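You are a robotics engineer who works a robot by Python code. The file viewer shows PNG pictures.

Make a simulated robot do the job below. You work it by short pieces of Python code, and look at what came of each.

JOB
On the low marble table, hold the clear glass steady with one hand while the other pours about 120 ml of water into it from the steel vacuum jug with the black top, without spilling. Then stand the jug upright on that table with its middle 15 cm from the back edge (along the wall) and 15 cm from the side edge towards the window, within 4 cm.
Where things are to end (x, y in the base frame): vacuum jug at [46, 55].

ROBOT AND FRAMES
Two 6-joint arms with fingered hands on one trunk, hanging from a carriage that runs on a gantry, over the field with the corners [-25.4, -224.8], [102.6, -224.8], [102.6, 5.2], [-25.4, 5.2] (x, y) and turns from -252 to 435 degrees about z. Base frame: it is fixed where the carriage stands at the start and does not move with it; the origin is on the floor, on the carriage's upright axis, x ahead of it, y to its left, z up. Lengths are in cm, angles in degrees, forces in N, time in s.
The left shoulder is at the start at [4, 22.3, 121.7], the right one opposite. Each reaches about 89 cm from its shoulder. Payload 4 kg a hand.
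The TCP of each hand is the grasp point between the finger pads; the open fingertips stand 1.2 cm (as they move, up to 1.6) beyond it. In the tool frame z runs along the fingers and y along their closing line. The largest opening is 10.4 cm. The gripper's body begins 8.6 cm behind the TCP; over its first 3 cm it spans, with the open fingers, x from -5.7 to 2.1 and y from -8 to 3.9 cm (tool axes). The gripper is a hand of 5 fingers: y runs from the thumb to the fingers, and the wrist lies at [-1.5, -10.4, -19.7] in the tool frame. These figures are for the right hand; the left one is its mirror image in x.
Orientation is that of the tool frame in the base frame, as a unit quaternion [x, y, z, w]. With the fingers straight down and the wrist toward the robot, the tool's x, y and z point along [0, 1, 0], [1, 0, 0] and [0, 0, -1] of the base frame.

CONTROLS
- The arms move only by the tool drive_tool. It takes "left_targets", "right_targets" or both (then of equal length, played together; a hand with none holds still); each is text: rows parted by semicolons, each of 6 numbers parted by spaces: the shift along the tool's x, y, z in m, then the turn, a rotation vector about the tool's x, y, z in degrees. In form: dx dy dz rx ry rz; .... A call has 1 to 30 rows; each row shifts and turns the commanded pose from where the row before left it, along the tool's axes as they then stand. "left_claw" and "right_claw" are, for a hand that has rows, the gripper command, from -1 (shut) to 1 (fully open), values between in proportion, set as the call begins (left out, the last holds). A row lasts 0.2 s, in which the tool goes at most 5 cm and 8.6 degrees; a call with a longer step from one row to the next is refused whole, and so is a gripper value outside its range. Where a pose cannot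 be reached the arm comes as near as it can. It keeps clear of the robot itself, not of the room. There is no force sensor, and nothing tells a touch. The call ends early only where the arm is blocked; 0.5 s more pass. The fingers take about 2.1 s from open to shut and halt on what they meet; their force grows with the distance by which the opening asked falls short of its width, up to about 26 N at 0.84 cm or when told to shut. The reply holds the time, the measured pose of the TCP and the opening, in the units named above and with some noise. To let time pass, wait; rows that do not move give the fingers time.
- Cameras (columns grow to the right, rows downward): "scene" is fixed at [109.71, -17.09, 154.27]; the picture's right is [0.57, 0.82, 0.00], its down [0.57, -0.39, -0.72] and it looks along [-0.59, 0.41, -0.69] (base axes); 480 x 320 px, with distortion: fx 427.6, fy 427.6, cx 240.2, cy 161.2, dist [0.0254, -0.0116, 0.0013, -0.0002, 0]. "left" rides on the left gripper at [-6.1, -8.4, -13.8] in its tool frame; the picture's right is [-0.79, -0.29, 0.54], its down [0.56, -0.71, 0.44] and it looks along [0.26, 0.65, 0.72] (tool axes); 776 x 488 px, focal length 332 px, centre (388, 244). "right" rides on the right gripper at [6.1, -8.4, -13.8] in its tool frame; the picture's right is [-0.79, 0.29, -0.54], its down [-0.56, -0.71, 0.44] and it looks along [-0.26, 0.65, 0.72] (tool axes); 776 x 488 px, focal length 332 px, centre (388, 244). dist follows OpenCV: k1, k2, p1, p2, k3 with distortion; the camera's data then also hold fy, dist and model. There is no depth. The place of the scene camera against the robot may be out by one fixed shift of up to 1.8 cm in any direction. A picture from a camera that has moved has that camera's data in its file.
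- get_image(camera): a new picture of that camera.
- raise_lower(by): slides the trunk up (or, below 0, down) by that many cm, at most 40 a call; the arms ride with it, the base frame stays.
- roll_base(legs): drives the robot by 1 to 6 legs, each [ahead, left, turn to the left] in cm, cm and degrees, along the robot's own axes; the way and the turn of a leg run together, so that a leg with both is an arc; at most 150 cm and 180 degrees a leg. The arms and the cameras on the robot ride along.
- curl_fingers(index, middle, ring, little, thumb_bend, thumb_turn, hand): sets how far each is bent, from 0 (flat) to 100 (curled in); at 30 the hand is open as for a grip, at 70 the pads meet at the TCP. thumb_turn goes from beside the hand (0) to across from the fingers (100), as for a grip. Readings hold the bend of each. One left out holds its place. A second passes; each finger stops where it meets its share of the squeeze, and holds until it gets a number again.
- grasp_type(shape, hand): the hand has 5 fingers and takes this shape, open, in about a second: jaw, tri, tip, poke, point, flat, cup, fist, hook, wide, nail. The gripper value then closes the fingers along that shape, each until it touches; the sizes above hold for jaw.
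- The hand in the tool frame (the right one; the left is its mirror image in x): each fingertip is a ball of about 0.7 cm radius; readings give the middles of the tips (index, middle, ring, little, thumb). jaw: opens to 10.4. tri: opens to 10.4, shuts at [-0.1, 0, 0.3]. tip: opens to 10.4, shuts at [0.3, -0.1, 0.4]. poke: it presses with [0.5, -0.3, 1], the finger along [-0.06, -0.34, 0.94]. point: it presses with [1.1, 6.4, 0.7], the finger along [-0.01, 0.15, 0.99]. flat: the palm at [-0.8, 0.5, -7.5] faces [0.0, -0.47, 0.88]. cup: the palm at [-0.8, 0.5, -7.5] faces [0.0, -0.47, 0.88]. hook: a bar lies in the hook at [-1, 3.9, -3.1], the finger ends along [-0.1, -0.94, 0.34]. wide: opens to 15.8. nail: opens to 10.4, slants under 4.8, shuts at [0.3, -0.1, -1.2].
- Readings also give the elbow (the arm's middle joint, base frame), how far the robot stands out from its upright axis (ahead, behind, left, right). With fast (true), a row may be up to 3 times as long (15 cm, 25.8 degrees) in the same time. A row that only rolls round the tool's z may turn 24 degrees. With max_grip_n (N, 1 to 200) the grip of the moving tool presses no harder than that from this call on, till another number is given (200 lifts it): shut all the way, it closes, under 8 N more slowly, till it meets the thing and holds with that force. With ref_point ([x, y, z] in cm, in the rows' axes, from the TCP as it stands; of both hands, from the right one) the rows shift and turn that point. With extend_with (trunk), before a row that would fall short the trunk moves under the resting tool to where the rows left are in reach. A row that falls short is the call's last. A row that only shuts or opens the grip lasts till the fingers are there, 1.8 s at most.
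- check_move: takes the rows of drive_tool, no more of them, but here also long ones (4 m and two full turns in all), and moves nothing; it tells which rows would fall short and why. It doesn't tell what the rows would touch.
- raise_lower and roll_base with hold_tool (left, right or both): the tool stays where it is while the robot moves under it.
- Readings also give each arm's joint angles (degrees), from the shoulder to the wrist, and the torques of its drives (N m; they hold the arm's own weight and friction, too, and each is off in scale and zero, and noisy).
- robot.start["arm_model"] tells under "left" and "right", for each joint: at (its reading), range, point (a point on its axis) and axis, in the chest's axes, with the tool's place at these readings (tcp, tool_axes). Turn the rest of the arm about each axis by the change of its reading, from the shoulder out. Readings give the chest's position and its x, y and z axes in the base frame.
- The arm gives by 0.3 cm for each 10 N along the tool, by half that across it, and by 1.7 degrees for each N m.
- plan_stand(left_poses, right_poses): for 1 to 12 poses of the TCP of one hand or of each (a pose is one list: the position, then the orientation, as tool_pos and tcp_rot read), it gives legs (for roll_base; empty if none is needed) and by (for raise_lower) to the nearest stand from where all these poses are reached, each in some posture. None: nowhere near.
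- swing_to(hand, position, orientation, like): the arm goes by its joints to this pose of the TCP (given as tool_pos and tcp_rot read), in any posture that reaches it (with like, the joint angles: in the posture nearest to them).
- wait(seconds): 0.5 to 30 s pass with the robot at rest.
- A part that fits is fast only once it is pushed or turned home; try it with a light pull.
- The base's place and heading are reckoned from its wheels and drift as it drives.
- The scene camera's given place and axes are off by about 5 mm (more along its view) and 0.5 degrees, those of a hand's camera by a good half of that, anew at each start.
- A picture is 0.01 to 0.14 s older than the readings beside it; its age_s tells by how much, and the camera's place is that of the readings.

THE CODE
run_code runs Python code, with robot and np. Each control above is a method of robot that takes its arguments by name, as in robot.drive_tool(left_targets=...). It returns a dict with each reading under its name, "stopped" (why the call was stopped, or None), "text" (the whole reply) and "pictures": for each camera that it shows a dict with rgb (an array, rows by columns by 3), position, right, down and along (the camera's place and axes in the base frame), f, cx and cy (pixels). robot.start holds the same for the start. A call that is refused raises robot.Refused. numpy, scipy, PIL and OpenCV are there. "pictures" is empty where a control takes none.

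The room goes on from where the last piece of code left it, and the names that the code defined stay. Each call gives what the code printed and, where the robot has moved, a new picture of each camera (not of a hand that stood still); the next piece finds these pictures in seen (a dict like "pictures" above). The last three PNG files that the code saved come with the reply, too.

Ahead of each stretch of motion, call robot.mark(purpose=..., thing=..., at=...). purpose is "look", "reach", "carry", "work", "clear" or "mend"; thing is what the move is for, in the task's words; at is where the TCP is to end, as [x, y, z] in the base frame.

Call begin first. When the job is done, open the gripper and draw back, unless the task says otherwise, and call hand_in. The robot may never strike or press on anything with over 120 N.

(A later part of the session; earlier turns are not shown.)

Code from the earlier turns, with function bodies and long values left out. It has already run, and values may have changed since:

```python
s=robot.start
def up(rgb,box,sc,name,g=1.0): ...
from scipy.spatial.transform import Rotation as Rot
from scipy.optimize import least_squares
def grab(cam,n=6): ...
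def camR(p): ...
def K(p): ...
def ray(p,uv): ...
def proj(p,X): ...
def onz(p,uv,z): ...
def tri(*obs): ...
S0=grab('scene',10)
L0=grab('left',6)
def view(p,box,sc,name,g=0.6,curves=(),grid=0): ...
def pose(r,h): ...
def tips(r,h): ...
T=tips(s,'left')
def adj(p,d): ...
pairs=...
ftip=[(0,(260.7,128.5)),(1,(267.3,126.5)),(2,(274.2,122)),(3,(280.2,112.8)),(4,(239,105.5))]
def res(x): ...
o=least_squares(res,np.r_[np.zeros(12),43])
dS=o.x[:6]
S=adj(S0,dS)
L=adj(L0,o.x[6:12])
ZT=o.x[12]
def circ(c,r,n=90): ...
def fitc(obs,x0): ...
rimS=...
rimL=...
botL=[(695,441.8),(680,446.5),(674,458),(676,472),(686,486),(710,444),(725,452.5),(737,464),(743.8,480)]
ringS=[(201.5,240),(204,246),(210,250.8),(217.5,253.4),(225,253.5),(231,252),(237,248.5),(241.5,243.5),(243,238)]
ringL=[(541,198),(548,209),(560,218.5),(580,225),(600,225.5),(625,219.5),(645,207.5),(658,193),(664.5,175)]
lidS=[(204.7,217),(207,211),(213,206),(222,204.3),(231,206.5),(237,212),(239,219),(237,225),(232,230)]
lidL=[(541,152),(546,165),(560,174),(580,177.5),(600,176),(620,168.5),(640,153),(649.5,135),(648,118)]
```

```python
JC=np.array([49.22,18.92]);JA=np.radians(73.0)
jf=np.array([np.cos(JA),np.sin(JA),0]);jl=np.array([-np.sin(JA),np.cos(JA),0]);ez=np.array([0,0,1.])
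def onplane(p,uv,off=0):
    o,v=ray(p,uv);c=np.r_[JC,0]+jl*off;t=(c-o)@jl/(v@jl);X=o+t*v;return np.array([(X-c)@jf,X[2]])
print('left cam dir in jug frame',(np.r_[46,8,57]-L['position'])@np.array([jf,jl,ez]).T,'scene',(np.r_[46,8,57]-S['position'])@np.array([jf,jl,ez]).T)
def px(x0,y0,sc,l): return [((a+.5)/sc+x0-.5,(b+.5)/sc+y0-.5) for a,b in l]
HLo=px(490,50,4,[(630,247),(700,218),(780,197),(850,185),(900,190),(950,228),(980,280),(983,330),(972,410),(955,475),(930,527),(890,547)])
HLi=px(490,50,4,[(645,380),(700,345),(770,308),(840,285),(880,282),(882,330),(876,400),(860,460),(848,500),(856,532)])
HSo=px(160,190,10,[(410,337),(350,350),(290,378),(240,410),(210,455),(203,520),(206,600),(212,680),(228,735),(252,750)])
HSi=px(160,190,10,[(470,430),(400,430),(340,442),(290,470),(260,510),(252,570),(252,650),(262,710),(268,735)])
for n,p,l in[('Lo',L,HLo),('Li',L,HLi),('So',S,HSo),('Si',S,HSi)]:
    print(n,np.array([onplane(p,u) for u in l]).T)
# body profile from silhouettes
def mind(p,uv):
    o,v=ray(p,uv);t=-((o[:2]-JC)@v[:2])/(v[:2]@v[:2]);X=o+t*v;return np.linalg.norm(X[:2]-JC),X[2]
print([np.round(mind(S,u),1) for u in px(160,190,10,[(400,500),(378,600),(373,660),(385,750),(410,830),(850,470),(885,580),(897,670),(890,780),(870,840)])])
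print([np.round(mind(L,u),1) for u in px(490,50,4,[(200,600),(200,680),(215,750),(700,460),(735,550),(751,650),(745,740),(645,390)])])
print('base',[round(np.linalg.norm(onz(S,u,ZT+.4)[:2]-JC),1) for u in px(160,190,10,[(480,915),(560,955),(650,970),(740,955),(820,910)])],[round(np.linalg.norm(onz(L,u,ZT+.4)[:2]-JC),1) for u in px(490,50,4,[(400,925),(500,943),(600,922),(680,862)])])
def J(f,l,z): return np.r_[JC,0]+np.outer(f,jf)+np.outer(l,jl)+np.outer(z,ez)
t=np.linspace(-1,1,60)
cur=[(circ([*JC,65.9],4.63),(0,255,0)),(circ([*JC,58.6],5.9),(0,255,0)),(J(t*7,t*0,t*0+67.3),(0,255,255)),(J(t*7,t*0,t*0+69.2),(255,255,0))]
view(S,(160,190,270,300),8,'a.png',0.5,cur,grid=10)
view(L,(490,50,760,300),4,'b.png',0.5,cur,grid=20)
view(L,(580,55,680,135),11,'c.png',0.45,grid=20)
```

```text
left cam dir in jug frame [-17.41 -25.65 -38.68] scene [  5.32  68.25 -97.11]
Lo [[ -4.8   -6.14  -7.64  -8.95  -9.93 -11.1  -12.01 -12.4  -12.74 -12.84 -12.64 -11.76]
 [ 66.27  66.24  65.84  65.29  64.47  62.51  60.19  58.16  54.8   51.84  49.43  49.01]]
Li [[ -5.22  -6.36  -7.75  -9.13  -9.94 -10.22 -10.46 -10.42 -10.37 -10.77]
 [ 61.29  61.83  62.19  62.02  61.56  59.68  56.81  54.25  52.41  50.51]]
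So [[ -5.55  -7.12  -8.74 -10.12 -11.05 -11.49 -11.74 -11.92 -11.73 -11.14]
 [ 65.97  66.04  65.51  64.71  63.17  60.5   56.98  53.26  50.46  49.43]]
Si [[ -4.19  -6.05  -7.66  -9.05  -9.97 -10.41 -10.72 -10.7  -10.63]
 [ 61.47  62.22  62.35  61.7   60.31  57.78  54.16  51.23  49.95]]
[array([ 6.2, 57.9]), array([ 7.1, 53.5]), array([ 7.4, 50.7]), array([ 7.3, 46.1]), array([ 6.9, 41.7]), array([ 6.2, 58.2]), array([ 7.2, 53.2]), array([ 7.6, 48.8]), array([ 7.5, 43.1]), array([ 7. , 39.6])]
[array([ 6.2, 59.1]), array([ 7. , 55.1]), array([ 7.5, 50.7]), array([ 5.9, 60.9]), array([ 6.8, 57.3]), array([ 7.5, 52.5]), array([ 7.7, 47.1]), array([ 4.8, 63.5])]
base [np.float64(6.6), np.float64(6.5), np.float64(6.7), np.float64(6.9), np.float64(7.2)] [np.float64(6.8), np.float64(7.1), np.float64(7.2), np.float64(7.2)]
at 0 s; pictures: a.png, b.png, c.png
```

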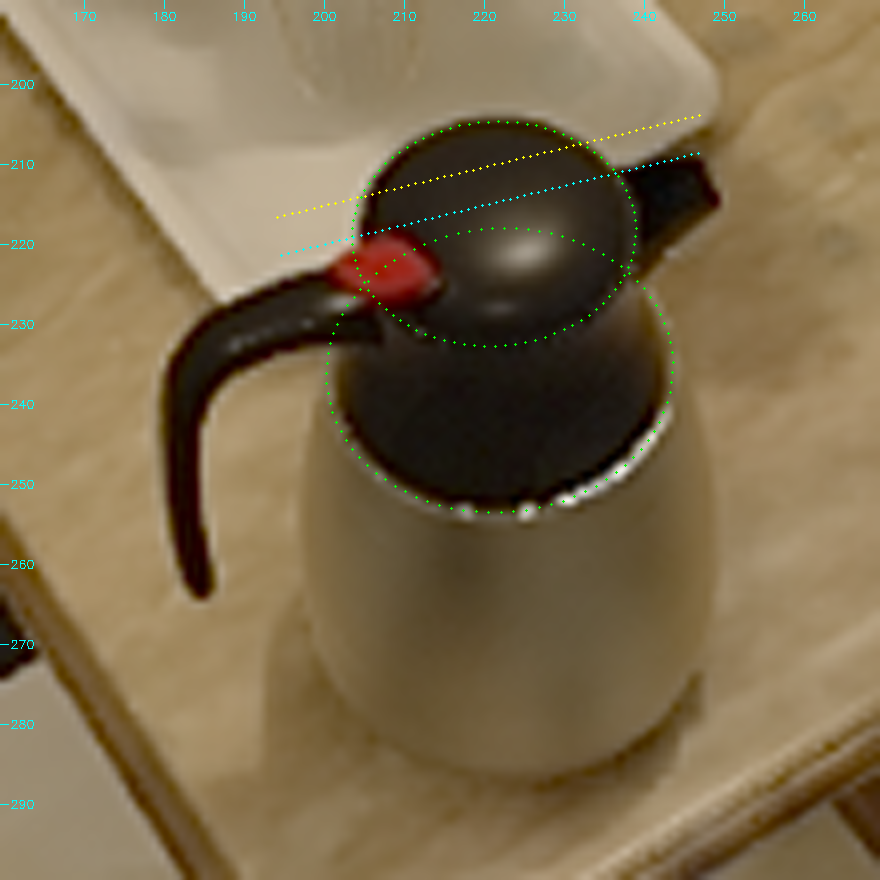

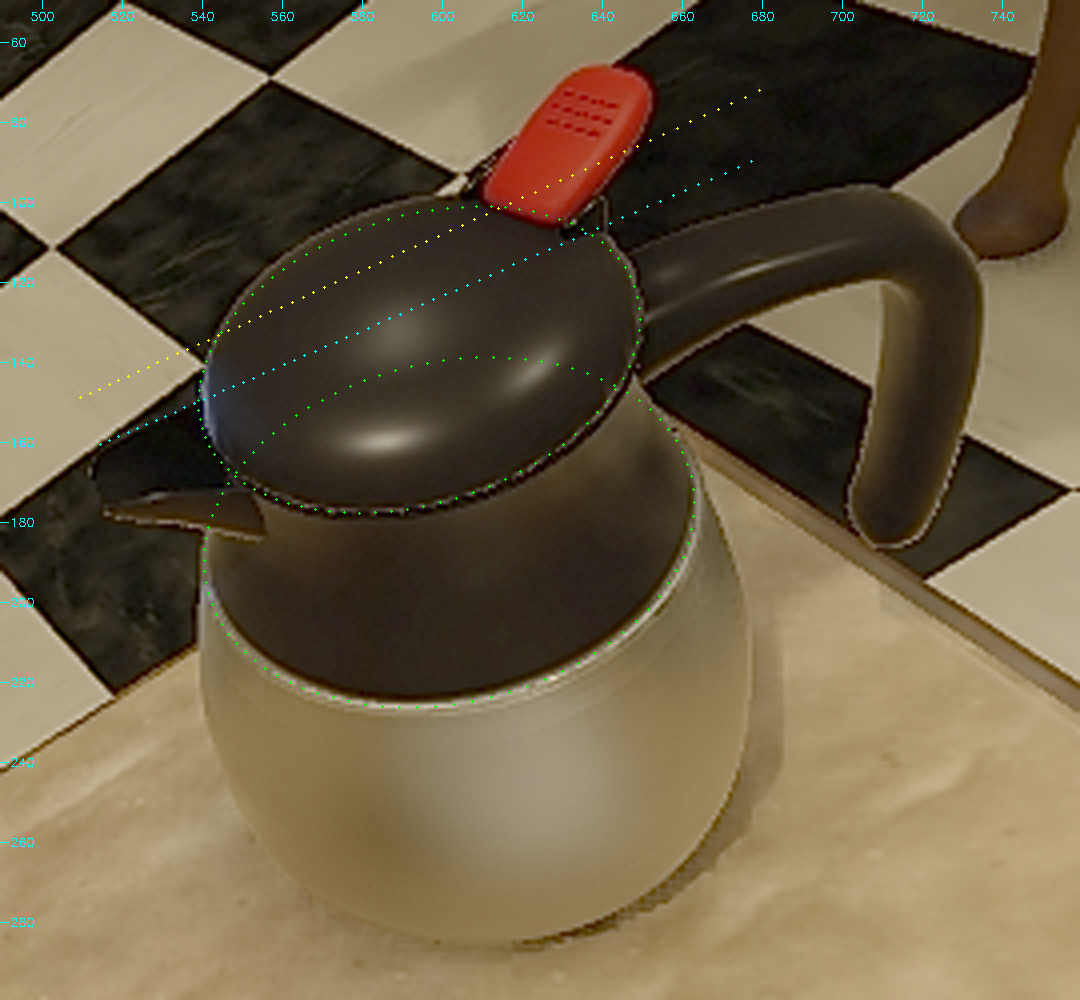

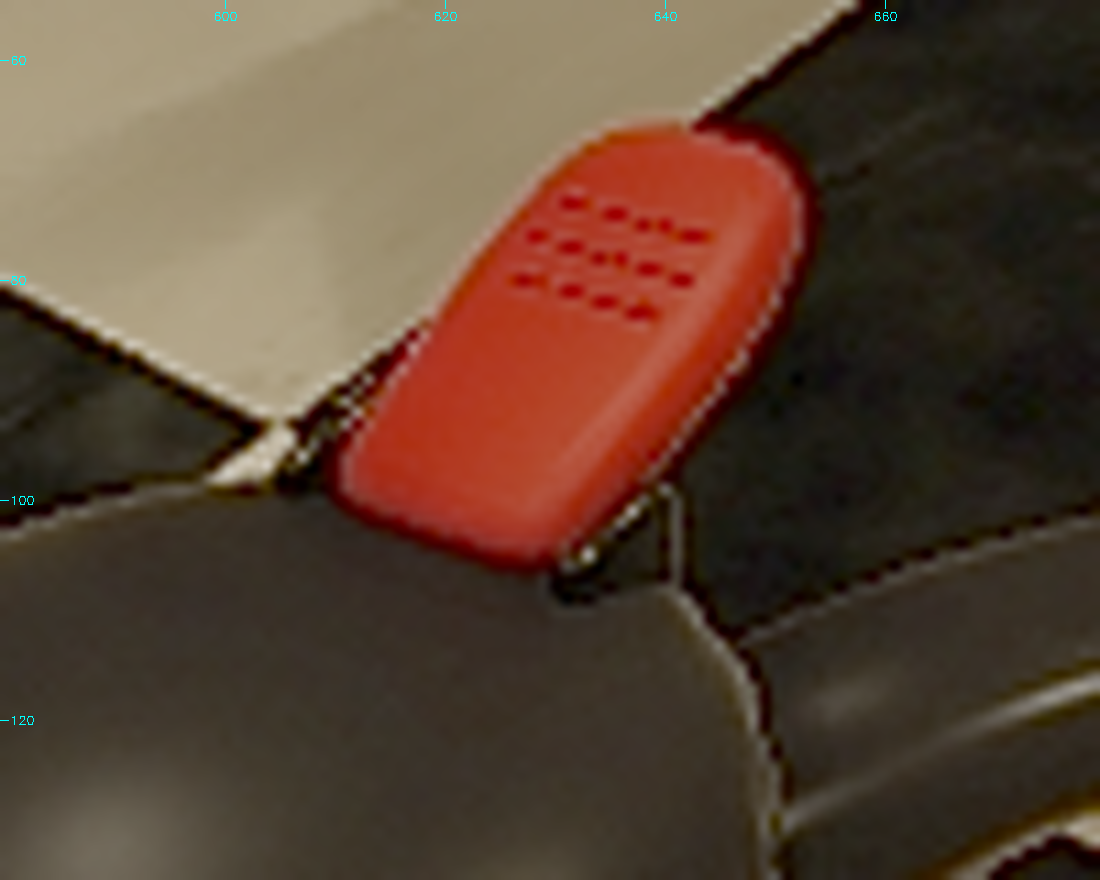

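```python
robot.mark(purpose='reach',thing='steel vacuum jug',at=[47,10,59])
r=robot.grasp_type(shape='hook',hand='right')
print(r['text'])
```

```text
t: 1.6
left_tool_pos: [34.93, 38.41, 82.14]
left_tcp_rot: [0.707, 0.707, 0.0, -0.001]
left_gripper_width: 10.38
left_shape: jaw
left_bend: [30.0, 30.0, 30.0, 30.0, 30.0, 98.0]
left_fingertips: [[-1.15, 5.78, 0.32], [0.98, 5.92, 0.37], [3.18, 5.89, -0.04], [5.53, 5.53, -1.79], [-0.04, -5.84, 0.14]]
left_joint angles: [-41.9, 66.1, 0.0, 133.3, 13.5, -48.6, 56.7]
left_joint torques: [1.44, 7.23, 2.31, 4.58, -0.83, 0.66, 0.29]
left_elbow: [-2.98, 53.53, 109.23]
right_tool_pos: [59.13, -42.47, 111.69]
right_tcp_rot: [0.708, 0.707, 0.0, 0.0]
right_gripper_width: 4.0
right_shape: hook
right_bend: [59.0, 50.0, 54.0, 62.0, 75.0, 13.0]
right_fingertips: [[0.94, 3.4, -1.68], [-1.01, 3.9, -1.03], [-2.87, 3.41, -1.29], [-4.88, 2.51, -2.76], [4.83, 5.01, -4.21]]
right_joint angles: [53.6, 27.0, 0.0, 96.6, 28.1, -112.5, 3.2]
right_joint torques: [17.69, 5.45, 0.24, 5.02, -0.41, 0.61, -0.05]
right_elbow: [30.44, -37.9, 106.02]
trunk travel left (down, up): [-39.0, 41.0]
robot x, y, heading: [0.08, -0.06, -0.2]
stands out: [67.0, 10.9, 61.9, 48.7]
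chest position: [-0.0, 0.02, 121.71]
chest axes: [[1.0, 0.0, 0.0], [0.0, 1.0, 0.0], [0.0, 0.0, 1.0]]
at 2 s; pictures: scene, right
```

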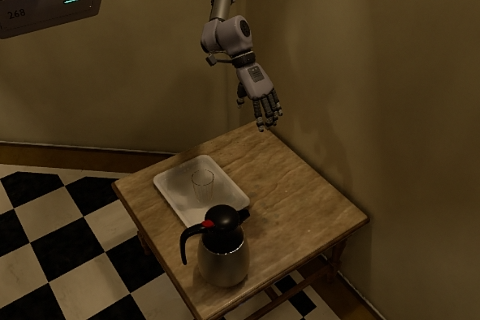

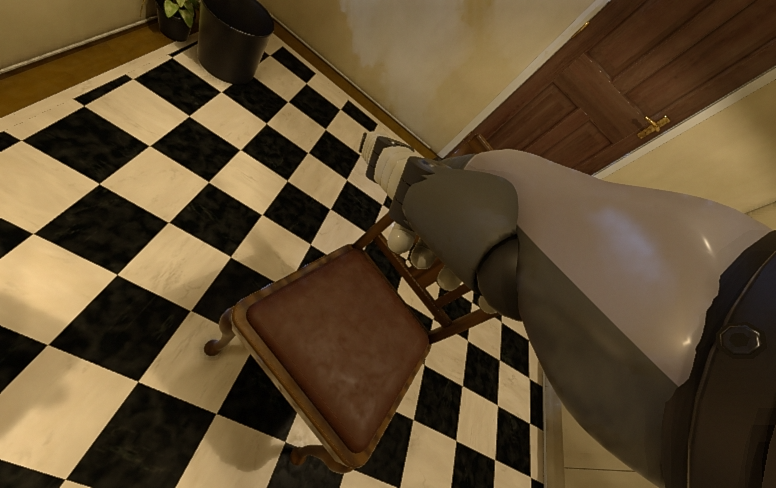

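```python
AM=s['arm_model'];IDX=[0,1,3,4,5,6]
def rv(a,deg):
    a=np.array(a,float);a=a/np.linalg.norm(a);t=np.radians(deg);Kx=np.array([[0,-a[2],a[1]],[a[2],0,-a[0]],[-a[1],a[0],0]])
    return np.eye(3)+np.sin(t)*Kx+(1-np.cos(t))*Kx@Kx
def Rz(d): return rv([0,0,1],d)
def fk(h,q,full=False):
    m=AM[h];R=np.eye(3);t=np.zeros(3);pts=[];axs=[]
    for k,i in enumerate(IDX):
        P=np.array(m['point'][i]);pts.append(R@P+t);axs.append(R@np.array(m['axis'][i]))
        Ri=rv(m['axis'][i],q[k]-m['at'][i]);t=R@(P-Ri@P)+t;R=R@Ri
    p=R@np.array(m['tcp'])+t;Rt=R@np.array(m['tool_axes']).T
    return (p,Rt,np.array(pts),np.array(axs)) if full else (p,Rt)
def lims(h): return np.array([AM[h]['range'][i] for i in IDX]).T
def ik(h,p,R,st,q0,it=60):
    Rb=Rz(st[2]);pc=Rb.T@(np.array(p)-[st[0],st[1],st[3]]);Rc=Rb.T@R;q=np.array(q0,float);lo,hi=lims(h)
    for _ in range(it):
        a,B,pts,axs=fk(h,q,True);e=np.r_[pc-a,20*Rot.from_matrix(Rc@B.T).as_rotvec()]
        if np.linalg.norm(e)<0.02:break
        Jm=np.r_[np.cross(axs,a-pts).T,20*axs.T]
        dq=np.degrees(Jm.T@np.linalg.solve(Jm@Jm.T+1.0*np.eye(6),e));dq*=min(1,20/np.abs(dq).max())
        q=np.clip(q+dq,lo,hi)
    return q,np.linalg.norm(e)
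def armpts(h,q,st): return fk(h,q,True)[2]@Rz(st[2]).T+[st[0],st[1],st[3]]
def qof(r,h): return np.array(r[h+'_joint angles'])[IDX]
def margin(h,q): lo,hi=lims(h);return min((q-lo).min(),(hi-q).min())
def Rright(zh): # tool x up, z heading
    z=Rz(zh)@[1,0,0];return np.c_[ez,np.cross(z,ez),z]
def Rleft(zh,pitch,roll=0):
    z=Rz(zh)@[1,0,0];R=np.c_[-ez,np.cross(z,-ez),z];return R@rv([0,1,0],pitch)@rv([0,0,1],roll)
def Rjug(hd,tilt): return Rz(hd)@rv([0,1,0],tilt)
SP=np.array([7.5,0,65.7-ZT])
def grip(alpha,hy=1.6,hz=-5.5,tz=59.0):
    R=Rright(-alpha);p=np.array([-11.3,0,tz-ZT])-R@[0,hy,hz];return p,R
GC=np.array([22.65,28.05])
def rposes(alpha,psi,psi2):
    gp,gR=grip(alpha);out=[]
    def add(pj,Rj): out.append((pj+Rj@gp,Rj@gR))
    add(np.r_[JC,ZT]-jf*7,Rjug(73,0));add(np.r_[JC,ZT],Rjug(73,0));add(np.r_[JC,ZT+5],Rjug(73,0))
    for th,zz in[(15,68),(40,63),(60,58),(75,57),(90,57)]:
        Rj=Rjug(psi,th);add(np.r_[GC,zz]-Rz(psi)@[1.5,0,0]-Rj@SP,Rj)
    return out
qR0=qof(r,'right');qL0=qof(r,'left')
for st in[(0,0,0,100),(0,0,0,90),(0,-10,20,95),(5,-15,30,95),(10,-20,45,95),(0,-15,30,95),(0,-20,40,90)]:
  for psi in(110,140):
    print(st,psi);q=np.array([20,30,90,0,0,0.])
    for p,R in rposes(22,psi,0):
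        q,e=ik('right',p,R,st,q);print('  ',p.round(0),q.round(0),round(e,1),armpts('right',q,st)[[2,4]].round(0).tolist())
```

```text
.0, 53.0]]
   [48. 13. 64.] [-13. -23.  93. -41.  12.  75.] 20.5 [[3.0, -18.0, 63.0], [33.0, -13.0, 57.0]]
   [29. 13. 65.] [ -45.  -23.  117. -119.   54.  141.] 18.7 [[-12.0, -24.0, 70.0], [17.0, -17.0, 63.0]]
   [29. 13. 66.] [ -53.  -23.  133. -140.   65.  124.] 28.0 [[-15.0, -25.0, 73.0], [15.0, -18.0, 69.0]]
   [28. 15. 66.] [ -62.  -23.  142. -148.   76.   91.] 39.7 [[-18.0, -26.0, 77.0], [12.0, -20.0, 72.0]]
   [27. 18. 68.] [ -66.  -23.  144. -149.   82.   60.] 48.4 [[-19.0, -26.0, 79.0], [11.0, -21.0, 73.0]]
   [26. 21. 70.] [ -66.  -23.  140. -140.   83.   18.] 53.6 [[-19.0, -26.0, 79.0], [11.0, -21.0, 72.0]]
(0, -10, 20, 95) 140
   [46.  7. 59.] [-19. -23.  93. -34.  17.  79.] 13.7 [[-0.0, -20.0, 64.0], [29.0, -15.0, 54.0]]
   [48. 13. 59.] [-11. -23.  87. -19.  15.  59.] 18.8 [[4.0, -18.0, 63.0], [33.0, -12.0, 53.0]]
   [48. 13. 64.] [-13. -23.  93. -41.  12.  75.] 20.5 [[3.0, -18.0, 63.0], [33.0, -13.0, 57.0]]
   [35. 18. 65.] [  -5.  -23.   96. -124.   63.  171.] 2.4 [[7.0, -17.0, 63.0], [36.0, -5.0, 66.0]]
   [35. 18. 66.] [  -6.  -23.  110. -148.   71.  163.] 8.6 [[6.0, -17.0, 63.0], [34.0, -6.0, 72.0]]
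   [34. 20. 66.] [ -13.  -23.  121. -164.   76.  139.] 19.3 [[3.0, -18.0, 63.0], [31.0, -8.0, 73.0]]
   [32. 21. 68.] [ -24.  -23.  131. -164.   84.  101.] 30.2 [[-3.0, -20.0, 65.0], [26.0, -12.0, 73.0]]
   [29. 23. 70.] [ -41.  -23.  144. -164.  101.   47.] 46.9 [[-11.0, -23.0, 69.0], [19.0, -17.0, 75.0]]
(5, -15, 30, 95) 110
   [46.  7. 59.] [-24. -23.  97. -23.  22.  64.] 15.8 [[4.0, -26.0, 65.0], [32.0, -17.0, 53.0]]
   [48. 13. 59.] [-14. -23.  91.  -6.  20.  44.] 19.8 [[9.0, -23.0, 64.0], [36.0, -13.0, 52.0]]
   [48. 13. 64.] [-17. -23.  98. -26.  16.  56.] 21.9 [[8.0, -24.0, 64.0], [37.0, -15.0, 56.0]]
   [29. 13. 65.] [ -54.  -23.  117. -112.   54.  127.] 24.8 [[-8.0, -33.0, 74.0], [19.0, -22.0, 62.0]]
   [29. 13. 66.] [ -66.  -23.  135. -129.   69.  110.] 35.1 [[-11.0, -34.0, 79.0], [17.0, -25.0, 70.0]]
   [28. 15. 66.] [ -66.  -23.  137. -136.   71.   79.] 41.7 [[-11.0, -35.0, 79.0], [17.0, -24.0, 71.0]]
   [27. 18. 68.] [ -66.  -23.  138. -136.   75.   46.] 48.6 [[-11.0, -35.0, 79.0], [17.0, -24.0, 71.0]]
   [26. 21. 70.] [ -66.  -23.  132. -127.   77.   13.] 53.3 [[-11.0, -35.0, 79.0], [16.0, -25.0, 68.0]]
(5, -15, 30, 95) 140
   [46.  7. 59.] [-24. -23.  97. -23.  22.  64.] 15.8 [[4.0, -26.0, 65.0], [32.0, -17.0, 53.0]]
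   [48. 13. 59.] [-14. -23.  91.  -6.  20.  44.] 19.8 [[9.0, -23.0, 64.0], [36.0, -13.0, 52.0]]
   [48. 13. 64.] [-17. -23.  98. -26.  16.  56.] 21.9 [[8.0, -24.0, 64.0], [37.0, -15.0, 56.0]]
   [35. 18. 65.] [ -12.  -23.  101. -127.   56.  169.] 5.7 [[10.0, -23.0, 63.0], [36.0, -7.0, 66.0]]
   [35. 18. 66.] [ -13.  -23.  116. -153.   65.  162.] 12.5 [[9.0, -23.0, 63.0], [35.0, -8.0, 71.0]]
   [34. 20. 66.] [ -20.  -23.  125. -164.   70.  134.] 22.5 [[6.0, -25.0, 64.0], [33.0, -10.0, 72.0]]
   [32. 21. 68.] [ -32.  -23.  134. -164.   79.   92.] 35.1 [[1.0, -28.0, 66.0], [29.0, -15.0, 73.0]]
   [29. 23. 70.] [ -48.  -23.  144. -164.   95.   45.] 51.1 [[-6.0, -31.0, 72.0], [23.0, -19.0, 74.0]]
(10, -20, 45, 95) 110
   [46.  7. 59.] [-25. -23. 101.  -2.  28.  43.] 15.9 [[11.0, -31.0, 65.0], [36.0, -16.0, 52.0]]
   [48. 13. 59.] [-14. -23.  95.  16.  29.  24.] 17.8 [[16.0, -27.0, 64.0], [40.0, -9.0, 52.0]]
   [48. 13. 64.] [-16. -23. 102.   2.  22.  29.] 20.3 [[15.0, -28.0, 64.0], [41.0, -12.0, 56.0]]
   [29. 13. 65.] [ -57.  -23.  116. -100.   50.  115.] 28.1 [[1.0, -41.0, 75.0], [24.0, -26.0, 61.0]]
   [29. 13. 66.] [ -66.  -23.  130. -118.   60.  100.] 36.0 [[-1.0, -43.0, 79.0], [24.0, -27.0, 68.0]]
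   [28. 15. 66.] [ -66.  -23.  131. -123.   62.   71.] 42.2 [[-1.0, -43.0, 79.0], [24.0, -27.0, 68.0]]
   [27. 18. 68.] [ -66.  -23.  131. -122.   67.   42.] 48.5 [[-1.0, -43.0, 79.0], [24.0, -27.0, 68.0]]
   [26. 21. 70.] [ -66.  -23.  126. -115.   70.   13.] 53.8 [[-1.0, -43.0, 79.0], [23.0, -27.0, 66.0]]
(10, -20, 45, 95) 140
   [46.  7. 59.] [-25. -23. 101.  -2.  28.  43.] 15.9 [[11.0, -31.0, 65.0], [36.0, -16.0, 52.0]]
   [48. 13. 59.] [-14. -23.  95.  16.  29.  24.] 17.8 [[16.0, -27.0, 64.0], [40.0, -9.0, 52.0]]
   [48. 13. 64.] [-16. -23. 102.   2.  22.  29.] 20.3 [[15.0, -28.0, 64.0], [41.0, -12.0, 56.0]]
   [35. 18. 65.] [ -17.  -23.  106. -126.   43.  170.] 5.5 [[14.0, -28.0, 64.0], [37.0, -6.0, 66.0]]
   [35. 18. 66.] [ -18.  -23.  120. -157.   54.  167.] 11.7 [[14.0, -28.0, 64.0], [36.0, -7.0, 71.0]]
   [34. 20. 66.] [ -23.  -23.  126. -164.   58.  139.] 20.4 [[12.0, -30.0, 65.0], [35.0, -9.0, 71.0]]
   [32. 21. 68.] [ -33.  -23.  133. -164.   62.   96.] 33.8 [[9.0, -34.0, 67.0], [32.0, -13.0, 71.0]]
   [29. 23. 70.] [ -50.  -23.  143. -164.   79.   37.] 53.6 [[3.0, -39.0, 72.0], [28.0, -20.0, 73.0]]
(0, -15, 30, 95) 110
   [46.  7. 59.] [-16. -23.  98.  -1.  15.  47.] 13.6 [[3.0, -24.0, 64.0], [31.0, -14.0, 54.0]]
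   [48. 13. 59.] [ -7. -23.  92.  22.  16.  22.] 16.4 [[7.0, -21.0, 63.0], [35.0, -9.0, 53.0]]
   [48. 13. 64.] [-11. -23. 108.  81.   3. -37.] 14.3 [[5.0, -22.0, 63.0], [33.0, -7.0, 57.0]]
   [29. 13. 65.] [-33. -23. 138.  31. -66. -22.] 28.5 [[-5.0, -28.0, 67.0], [27.0, -24.0, 66.0]]
   [29. 13. 66.] [ -58.  -23.  133. -146.   50. -172.] 26.2 [[-14.0, -33.0, 76.0], [14.0, -21.0, 68.0]]
   [28. 15. 66.] [ -66.  -23.  144. -156.   59. -172.] 33.9 [[-16.0, -35.0, 79.0], [12.0, -23.0, 72.0]]
   [27. 18. 68.] [ -66.  -23.  144. -162.   56. -172.] 37.8 [[-16.0, -35.0, 79.0], [12.0, -23.0, 72.0]]
   [26. 21. 70.] [ -66.  -23.  144. -158.   56. -172.] 40.7 [[-16.0, -35.0, 79.0], [12.0, -23.0, 72.0]]
(0, -15, 30, 95) 140
   [46.  7. 59.] [-16. -23.  98.  -1.  15.  47.] 13.6 [[3.0, -24.0, 64.0], [31.0, -14.0, 54.0]]
   [48. 13. 59.] [ -7. -23.  92.  22.  16.  22.] 16.4 [[7.0, -21.0, 63.0], [35.0, -9.0, 53.0]]
   [48. 13. 64.] [-11. -23. 108.  81.   3. -37.] 14.3 [[5.0, -22.0, 63.0], [33.0, -7.0, 57.0]]
   [35. 18. 65.] [ -4. -23. 115.  35. -70.   7.] 13.0 [[9.0, -20.0, 63.0], [39.0, -11.0, 66.0]]
   [35. 18. 66.] [  2. -23. 125.   3. -84. -12.] 26.3 [[12.0, -19.0, 63.0], [41.0, -15.0, 76.0]]
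   [34. 20. 66.] [  -8.  -23.  117. -164.   66.  152.] 13.6 [[7.0, -21.0, 63.0], [32.0, -6.0, 73.0]]
   [32. 21. 68.] [ -17.  -23.  125. -164.   70.  120.] 23.3 [[2.0, -24.0, 64.0], [29.0, -10.0, 73.0]]
   [29. 23. 70.] [ -34.  -23.  137. -164.   80.   60.] 42.2 [[-5.0, -28.0, 67.0], [23.0, -15.0, 73.0]]
(0, -20, 40, 90) 110
   [46.  7. 59.] [-15. -23. 115.  64.   9. -18.] 10.9 [[5.0, -28.0, 59.0], [32.0, -11.0, 54.0]]
   [48. 13. 59.] [ -4. -23. 102.  62.  18. -16.] 12.9 [[10.0, -24.0, 58.0], [35.0, -5.0, 53.0]]
   [48. 13. 64.] [ -5. -23. 111.  85.  15. -42.] 12.8 [[9.0, -24.0, 58.0], [35.0, -4.0, 57.0]]
   [29. 13. 65.] [ -34.  -22.  118.  164.   -9. -119.] 20.4 [[-2.0, -35.0, 62.0], [20.0, -13.0, 55.0]]
   [29. 13. 66.] [  3. -23. 144. -33. -74. -50.] 49.4 [[12.0, -21.0, 58.0], [34.0, -22.0, 80.0]]
   [28. 15. 66.] [ -50.  -23.  140. -152.   59.   91.] 41.7 [[-8.0, -39.0, 67.0], [18.0, -22.0, 67.0]]
   [27. 18. 68.] [ -64.  -23.  144. -154.   73.   74.] 54.6 [[-12.0, -42.0, 73.0], [14.0, -25.0, 68.0]]
   [26. 21. 70.] [ -66.  -23.  144. -137.   82.   25.] 60.0 [[-12.0, -42.0, 74.0], [14.0, -27.0, 69.0]]
(0, -20, 40, 90) 140
   [46.  7. 59.] [-15. -23. 115.  64.   9. -18.] 10.9 [[5.0, -28.0, 59.0], [32.0, -11.0, 54.0]]
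   [48. 13. 59.] [ -4. -23. 102.  62.  18. -16.] 12.9 [[10.0, -24.0, 58.0], [35.0, -5.0, 53.0]]
   [48. 13. 64.] [ -5. -23. 111.  85.  15. -42.] 12.8 [[9.0, -24.0, 58.0], [35.0, -4.0, 57.0]]
   [35. 18. 65.] [  -0.   -3.  127.  164.   60. -142.] 32.6 [[18.0, -31.0, 56.0], [36.0, -10.0, 71.0]]
   [35. 18. 66.] [   4.  -20.  125.  164.   72. -165.] 21.1 [[14.0, -22.0, 58.0], [34.0, -4.0, 75.0]]
   [34. 20. 66.] [  -1.  -23.  124.  164.   64. -172.] 19.8 [[11.0, -23.0, 58.0], [32.0, -4.0, 73.0]]
   [32. 21. 68.] [  -7.  -23.  127.  164.   54. -172.] 23.7 [[8.0, -25.0, 58.0], [31.0, -6.0, 71.0]]
   [29. 23. 70.] [ -17.  -23.  128.  164.   38. -172.] 30.4 [[4.0, -28.0, 59.0], [28.0, -9.0, 67.0]]
at 2 s; pictures: none, as the robot has not moved
```

```python
def ang1(w,u,v):
    up_=u-w*(w@u);vp=v-w*(w@v);return np.degrees(np.arctan2(w@np.cross(up_,vp),up_@vp))
def sub2(w1,w2,u,v):
    c=w1@w2;a=(c*(w2@u)-w1@v)/(c*c-1);b=(c*(w1@v)-w2@u)/(c*c-1);n=np.cross(w1,w2)
    g=(u@u-a*a-b*b-2*a*b*c)/(n@n)
    if g<0:return []
    out=[]
    for sg in(1,-1):
        z=a*w1+b*w2+sg*np.sqrt(g)*n;out.append((ang1(w1,z,v),ang1(w2,u,z)))
    return out
PRE={}
for h in('left','right'):
    m=AM[h];P=np.array(m['point'])[IDX];A=np.array(m['axis'])[IDX];A/=np.linalg.norm(A,axis=1)[:,None]
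    Rt=np.array(m['tool_axes']).T;PRE[h]=(P,A,np.array(m['at'])[IDX],Rt,Rt.T@(P[4]-m['tcp']),lims(h))
def wrap(a):return (a+180)%360-180
def aik(h,p,R,st):
    P,A,at,Rt,wt,(lo,hi)=PRE[h];Rb=Rz(st[2]);pc=Rb.T@(np.array(p)-[st[0],st[1],st[3]]);Rc=Rb.T@R
    W=pc+Rc@wt;D=np.linalg.norm(W-P[1]);w=A[2];u=P[4]-P[2];v=P[1]-P[2]
    up_=u-w*(w@u);vp=v-w*(w@v);d2=D*D-(w@(u-v))**2;c=(up_@up_+vp@vp-d2)/(2*np.linalg.norm(up_)*np.linalg.norm(vp))
    if abs(c)>1:return []
    t0=ang1(w,u,v);out=[]
    for t3 in(t0+np.degrees(np.arccos(c)),t0-np.degrees(np.arccos(c))):
        q3=wrap(at[2]+t3)
        if not lo[2]<=q3<=hi[2]:continue
        R3=rv(w,t3);W3=P[2]+R3@u-P[1]
        for t1,t2 in sub2(A[0],A[1],W3,W-P[1]):
            q1,q2=wrap(at[0]+t1),wrap(at[1]+t2)
            if not(lo[0]<=q1<=hi[0] and lo[1]<=q2<=hi[1]):continue
            Rw=(rv(A[0],t1)@rv(A[1],t2)@R3).T@Rc@Rt.T
            for t4,t5 in sub2(A[3],A[4],A[5],Rw@A[5]):
                x=np.cross(A[5],A[4]);t6=ang1(A[5],x,(rv(A[3],t4)@rv(A[4],t5)).T@Rw@x)
                q=np.array([q1,q2,q3,wrap(at[3]+t4),wrap(at[4]+t5),wrap(at[5]+t6)])
                if np.all(q>=lo)and np.all(q<=hi):out.append(q)
    return out
print(aik('right',*pose(r,'right'),(0,0,0,121.7)),qR0);print(aik('left',*pose(r,'left'),(0,0,0,121.7)),qL0)
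for st in[(0,0,0,100),(0,5,0,100),(0,5,10,100),(-10,5,10,100),(-10,0,20,100),(-5,0,30,100),(-10,-10,45,100),(0,-10,60,100),(0,-20,70,100),(0,-20,70,90)]:
    print(st)
    for p,R in rposes(22,140,0): print('  ',p.round(0),[q.round(0).tolist() for q in aik('right',p,R,st)])
```

```text
[array([  53.46,   27.15,   96.8 ,   28.22, -112.49,    3.39]), array([-28.95, 135.73,  96.8 , 122.43, -19.74,  14.36]), array([ -28.95,  135.73,   96.8 ,  -57.56,   19.73, -165.64])] [  53.6   27.    96.6   28.1 -112.5    3.2]
[] [-41.9  66.1 133.3  13.5 -48.6  56.7]
(0, 0, 0, 100)
   [46.  7. 59.] []
   [48. 13. 59.] []
   [48. 13. 64.] []
   [35. 18. 65.] []
   [35. 18. 66.] []
   [34. 20. 66.] []
   [32. 21. 68.] []
   [29. 23. 70.] []
(0, 5, 0, 100)
   [46.  7. 59.] []
   [48. 13. 59.] []
   [48. 13. 64.] []
   [35. 18. 65.] []
   [35. 18. 66.] []
   [34. 20. 66.] []
   [32. 21. 68.] []
   [29. 23. 70.] []
(0, 5, 10, 100)
   [46.  7. 59.] []
   [48. 13. 59.] []
   [48. 13. 64.] []
   [35. 18. 65.] []
   [35. 18. 66.] []
   [34. 20. 66.] []
   [32. 21. 68.] []
   [29. 23. 70.] []
(-10, 5, 10, 100)
   [46.  7. 59.] [[-6.0, -21.0, 91.0, 118.0, -7.0, -50.0], [-6.0, -21.0, 91.0, -62.0, 7.0, 130.0]]
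   [48. 13. 59.] []
   [48. 13. 64.] []
   [35. 18. 65.] [[7.0, -17.0, 95.0, 61.0, -74.0, 2.0]]
   [35. 18. 66.] []
   [34. 20. 66.] []
   [32. 21. 68.] []
   [29. 23. 70.] []
(-10, 0, 20, 100)
   [46.  7. 59.] [[-8.0, -20.0, 93.0, -155.0, -7.0, -135.0], [-8.0, -20.0, 93.0, 25.0, 7.0, 45.0]]
   [48. 13. 59.] []
   [48. 13. 64.] []
   [35. 18. 65.] [[4.0, -14.0, 99.0, 61.0, -66.0, 6.0]]
   [35. 18. 66.] [[4.0, -21.0, 112.0, 37.0, -76.0, -2.0]]
   [34. 20. 66.] []
   [32. 21. 68.] []
   [29. 23. 70.] []
(-5, 0, 30, 100)
   [46.  7. 59.] [[-20.0, -19.0, 104.0, -136.0, -13.0, -151.0], [-20.0, -19.0, 104.0, 44.0, 13.0, 29.0]]
   [48. 13. 59.] []
   [48. 13. 64.] []
   [35. 18. 65.] [[-9.0, -9.0, 114.0, 62.0, -58.0, 10.0], [-9.0, -9.0, 114.0, -118.0, 58.0, -170.0]]
   [35. 18. 66.] [[-8.0, -18.0, 127.0, 36.0, -72.0, 3.0]]
   [34. 20. 66.] []
   [32. 21. 68.] []
   [29. 23. 70.] []
(-10, -10, 45, 100)
   [46.  7. 59.] [[-11.0, -13.0, 98.0, 71.0, 30.0, 7.0]]
   [48. 13. 59.] [[-1.0, -16.0, 87.0, 68.0, 32.0, 7.0]]
   [48. 13. 64.] [[-2.0, -18.0, 98.0, -99.0, -29.0, 170.0], [-2.0, -18.0, 98.0, 81.0, 29.0, -10.0]]
   [35. 18. 65.] [[-4.0, -0.0, 108.0, 60.0, -41.0, 19.0], [-4.0, -0.0, 108.0, -120.0, 41.0, -161.0]]
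   [35. 18. 66.] [[-2.0, -6.0, 120.0, 31.0, -57.0, 19.0], [-2.0, -6.0, 120.0, -149.0, 57.0, -161.0]]
   [34. 20. 66.] [[-0.0, -21.0, 125.0, 10.0, -68.0, 2.0]]
   [32. 21. 68.] []
   [29. 23. 70.] []
(0, -10, 60, 100)
   [46.  7. 59.] [[-29.0, -18.0, 110.0, -118.0, -41.0, -165.0], [-29.0, -18.0, 110.0, 62.0, 41.0, 15.0]]
   [48. 13. 59.] [[-18.0, -19.0, 103.0, -115.0, -42.0, -171.0], [-18.0, -19.0, 103.0, 65.0, 42.0, 9.0]]
   [48. 13. 64.] [[-20.0, -23.0, 113.0, 71.0, 37.0, -3.0]]
   [35. 18. 65.] [[-26.0, -1.0, 126.0, 49.0, -27.0, 27.0], [-26.0, -1.0, 126.0, -131.0, 27.0, -153.0]]
   [35. 18. 66.] [[-24.0, -10.0, 139.0, 19.0, -49.0, 26.0], [-24.0, -10.0, 139.0, -161.0, 49.0, -154.0]]
   [34. 20. 66.] []
   [32. 21. 68.] []
   [29. 23. 70.] []
(0, -20, 70, 100)
   [46.  7. 59.] [[-19.0, -17.0, 104.0, 69.0, 52.0, 8.0]]
   [48. 13. 59.] [[-8.0, -15.0, 94.0, 72.0, 55.0, 5.0]]
   [48. 13. 64.] [[-10.0, -18.0, 105.0, 76.0, 51.0, -6.0]]
   [35. 18. 65.] [[-19.0, -1.0, 121.0, 27.0, -23.0, 49.0], [-19.0, -1.0, 121.0, -153.0, 23.0, -131.0]]
   [35. 18. 66.] [[-15.0, -8.0, 133.0, 5.0, -48.0, 41.0]]
   [34. 20. 66.] []
   [32. 21. 68.] []
   [29. 23. 70.] []
(0, -20, 70, 90)
   [46.  7. 59.] []
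   [48. 13. 59.] [[-10.0, -21.0, 114.0, -100.0, -48.0, 162.0], [-10.0, -21.0, 114.0, 80.0, 48.0, -18.0]]
   [48. 13. 64.] []
   [35. 18. 65.] [[-15.0, -1.0, 137.0, 16.0, -41.0, 63.0]]
   [35. 18. 66.] []
   [34. 20. 66.] []
   [32. 21. 68.] []
   [29. 23. 70.] []
at 2 s; pictures: none, as the robot has not moved
```

```python
import itertools,time
def chain(h,poses,st):
    sols=[[q for q in aik(h,p,R,st)] for p,R in poses]
    if any(len(x)==0 for x in sols):return None
    best=None
    for q in sols[0]:
        ch=[q]
        for x in sols[1:]: ch.append(min(x,key=lambda y:np.abs(y-ch[-1]).sum()))
        ch=np.array(ch);sc=min(min(margin(h,y) for y in ch),np.abs(ch[:,4]).min()) 
        if len(set(np.sign(ch[:,4])))>1: sc-=100
        if best is None or sc>best[0]:best=(sc,ch)
    return best
t0=time.time();resu=[]
PS={psi:rposes(22,psi,0) for psi in(90,110,130,150,170)}
for x,y,hd,z in itertools.product((-24,-16,-8,0,8,16),(-40,-30,-20,-10,0),(30,45,60,75,90),(92,102,112)):
    st=(x,y,hd,z);a=chain('right',PS[90][:3],st)
    if a is None or a[0]<4:continue
    for psi in PS:
        b=chain('right',PS[psi][3:],st)
        if b is not None: resu.append((min(a[0],b[0]),st,psi,a[1],b[1]))
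resu.sort(key=lambda t:-t[0]);print(time.time()-t0,len(resu))
for t in resu[:25]: print(round(t[0],1),t[1],t[2],t[3][1].round(0),t[4][0].round(0),t[4][2].round(0),t[4][-1].round(0))
```

```text
4.8025267124176025 252
33.2 (-24, -20, 75, 92) 170 [ -2.  24.  92. 114.  62.  -0.] [ 30.  40.  50. 116. -59. -12.] [ 19.  45.  86.  74. -48.   1.] [ 20.  36. 111.  34. -68.   9.]
32.5 (-8, -40, 90, 92) 170 [ 11.  10.  84. 102.  75.  -6.] [ 25.  35.  64. 104. -36.   3.] [ 25.  33.  88.  42. -50.  24.] [ 33.  16. 101.   6. -76.  11.]
30.9 (-16, -40, 90, 92) 170 [ 13.  20.  76. 109.  71.  -0.] [ 42.  38.  33. 113. -51. -16.] [ 30.  39.  73.  57. -46.  10.] [ 34.  28.  93.  18. -68.  10.]
30.5 (-24, -30, 90, 92) 170 [ -5.  35.  85. 123.  73.   9.] [ 32.  48.  33. 128. -59. -21.] [  7.  60.  78.  90. -32.  -0.] [  9.  58. 103.  36. -51.  27.]
30.2 (-16, -30, 75, 92) 170 [ 11.   7.  86. 101.  61.  -8.] [ 36.  27.  53. 100. -52.  -3.] [ 32.  25.  84.  50. -58.   8.] [ 34.  10. 103.  13. -77.  -1.]
30.1 (-8, -40, 90, 102) 170 [17.  8. 59. 93. 72. 15.] [ 34.  29.  35. 120. -44. -28.] [ 22.  29.  77.  46. -39.  13.] [ 25.  15.  94.   4. -61.  11.]
28.9 (-24, -40, 75, 92) 150 [40. 10. 40. 90. 54. 12.] [ 40.  25.  50.  91. -32.   3.] [ 40.  20.  72.  27. -50.  24.] [ 47.   6.  78.  -8. -68.  12.]
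28.8 (-24, -30, 75, 102) 150 [26. 12. 42. 86. 54. 26.] [ 22.  29.  55. 119. -31. -19.] [ 18.  28.  84.  33. -39.  27.] [ 24.  12.  97.  -3. -64.  16.]
28.6 (-24, -10, 60, 92) 170 [  0.  15.  96. 110.  48.  -8.] [ 35.  29.  54. 105. -68.  -7.] [ 26.  31.  89.  68. -63.  -4.] [ 24.  19. 115.  33. -79.  -5.]
28.4 (-16, -20, 75, 102) 170 [-2. 10. 81. 94. 60. 12.] [ 19.  31.  57. 119. -51. -20.] [  8.  34.  92.  62. -42.   3.] [  9.  19. 116.  18. -65.   4.]
26.7 (-24, -30, 75, 92) 150 [ 17.  16.  74. 106.  57.  -1.] [ 17.  36.  76.  96. -27.  15.] [ 21.  33.  95.  33. -52.  35.] [ 33.  13. 103.  -1. -79.  14.]
26.7 (-24, 0, 45, 92) 170 [  2.   8.  96. 112.  33. -15.] [ 42.  20.  50.  96. -78.  -8.] [ 31.  19.  88.  66. -75. -11.] [ 26.   6. 117.  35. -88. -18.]
26.5 (-16, -30, 90, 102) 170 [ -0.  19.  74. 105.  71.  17.] [ 18.  40.  44. 135. -49. -30.] [  2.  47.  85.  69. -27.  10.] [  6.  38. 108.  17. -55.  25.]
26.0 (-16, -10, 75, 112) 170 [-7. 11. 63. 83. 61. 39.] [ 13.  31.  40. 133. -62. -43.] [-10.  37.  90.  86. -26. -22.] [-14.  27. 118.  17. -42.  11.]
25.9 (-16, -30, 90, 92) 170 [ -7.  26.  96. 116.  79.   1.] [  7.  51.  68. 138. -37. -15.] [ -2.  61.  95.  65. -27.  29.] [ 13.  45. 114.  25. -66.  28.]
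24.0 (-8, -30, 90, 112) 170 [ 9.  8. 46. 87. 73. 35.] [ 21.  28.  32. 138. -50. -47.] [  2.  31.  82.  55. -24.   7.] [  3.  17. 104.   2. -50.  18.]
23.4 (-24, -10, 60, 102) 150 [ 5. 11. 73. 89. 44. 18.] [  7.  30.  75. 116. -38. -13.] [  3.  30. 103.  45. -42.  19.] [  9.   8. 121.   5. -70.   4.]
23.4 (-16, -40, 90, 92) 130 [ 13.  20.  76. 109.  71.  -0.] [-10.  40. 110. -29. -35. 146.] [ 10.  30. 116.  -8. -74.  75.] [ 33.   8. 104. -33. -92.  33.]
23.2 (-16, -10, 60, 102) 170 [-4.  4. 85. 86. 46. 12.] [ 22.  23.  61. 105. -61. -15.] [ 12.  22.  96.  60. -56.  -6.] [ 10.   3. 121.  20. -73. -14.]
23.1 (-16, 0, 60, 112) 170 [-7.  8. 66. 70. 51. 43.] [ 18.  25.  42. 118. -69. -38.] [ -4.  29.  92.  80. -42. -27.] [-12.  16. 121.  29. -50. -14.]
23.0 (-24, 0, 60, 102) 170 [-10.  20.  83.  94.  46.  23.] [ 25.  33.  44. 117. -73. -26.] [  4.  41.  90.  88. -47. -21.] [ -4.  38. 121.  41. -51.  -0.]
22.9 (-8, -20, 75, 112) 170 [ 3.  0. 57. 75. 65. 33.] [ 16.  21.  49. 121. -50. -35.] [  3.  19.  90.  53. -36.  -5.] [  2.   1. 112.   6. -54.  -5.]
22.9 (-8, -30, 90, 102) 170 [-3. 10. 82. 97. 75. 11.] [  4.  37.  69. 133. -33. -23.] [ -1.  41.  98.  43. -32.  32.] [  8.  22. 116.   6. -66.  20.]
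22.2 (-16, -30, 75, 92) 150 [ 11.   7.  86. 101.  61.  -8.] [  9.  31.  93.  68. -23.  41.] [ 17.  24. 108.  20. -61.  41.] [ 30.  -1. 112. -14. -84.   9.]
21.9 (-24, -30, 75, 92) 130 [ 17.  16.  74. 106.  57.  -1.] [ -3.  35. 105.  -3. -22. 115.] [ 13.  25. 114.   1. -67.  61.] [ 32.   1. 108. -28. -87.  22.]
at 2 s; pictures: none, as the robot has not moved
```

```python
view(S,(0,0,480,320),3,'a.png',0.55,grid=20)
for uv in[(0,164),(60,167),(120,172),(340,272),(378,315)]: print(uv,onz(S,uv,0))
def lpose(phi,pitch,z=50.0,back=0.0):
    R=Rleft(phi,pitch);return np.r_[GC,z]-R@[0,0,back],R
print(lpose(0,25)[1])
```

```text
(0, 164) [-89.86 -28.36   0.  ]
(60, 167) [-70.45  -3.98   0.  ]
(120, 172) [-49.87  19.67   0.  ]
(340, 272) [54.78 70.88  0.  ]
(378, 315) [76.18 69.72  0.  ]
[[-0.42  0.    0.91]
 [ 0.    1.    0.  ]
 [-0.91  0.   -0.42]]
at 2 s; pictures: a.png
```

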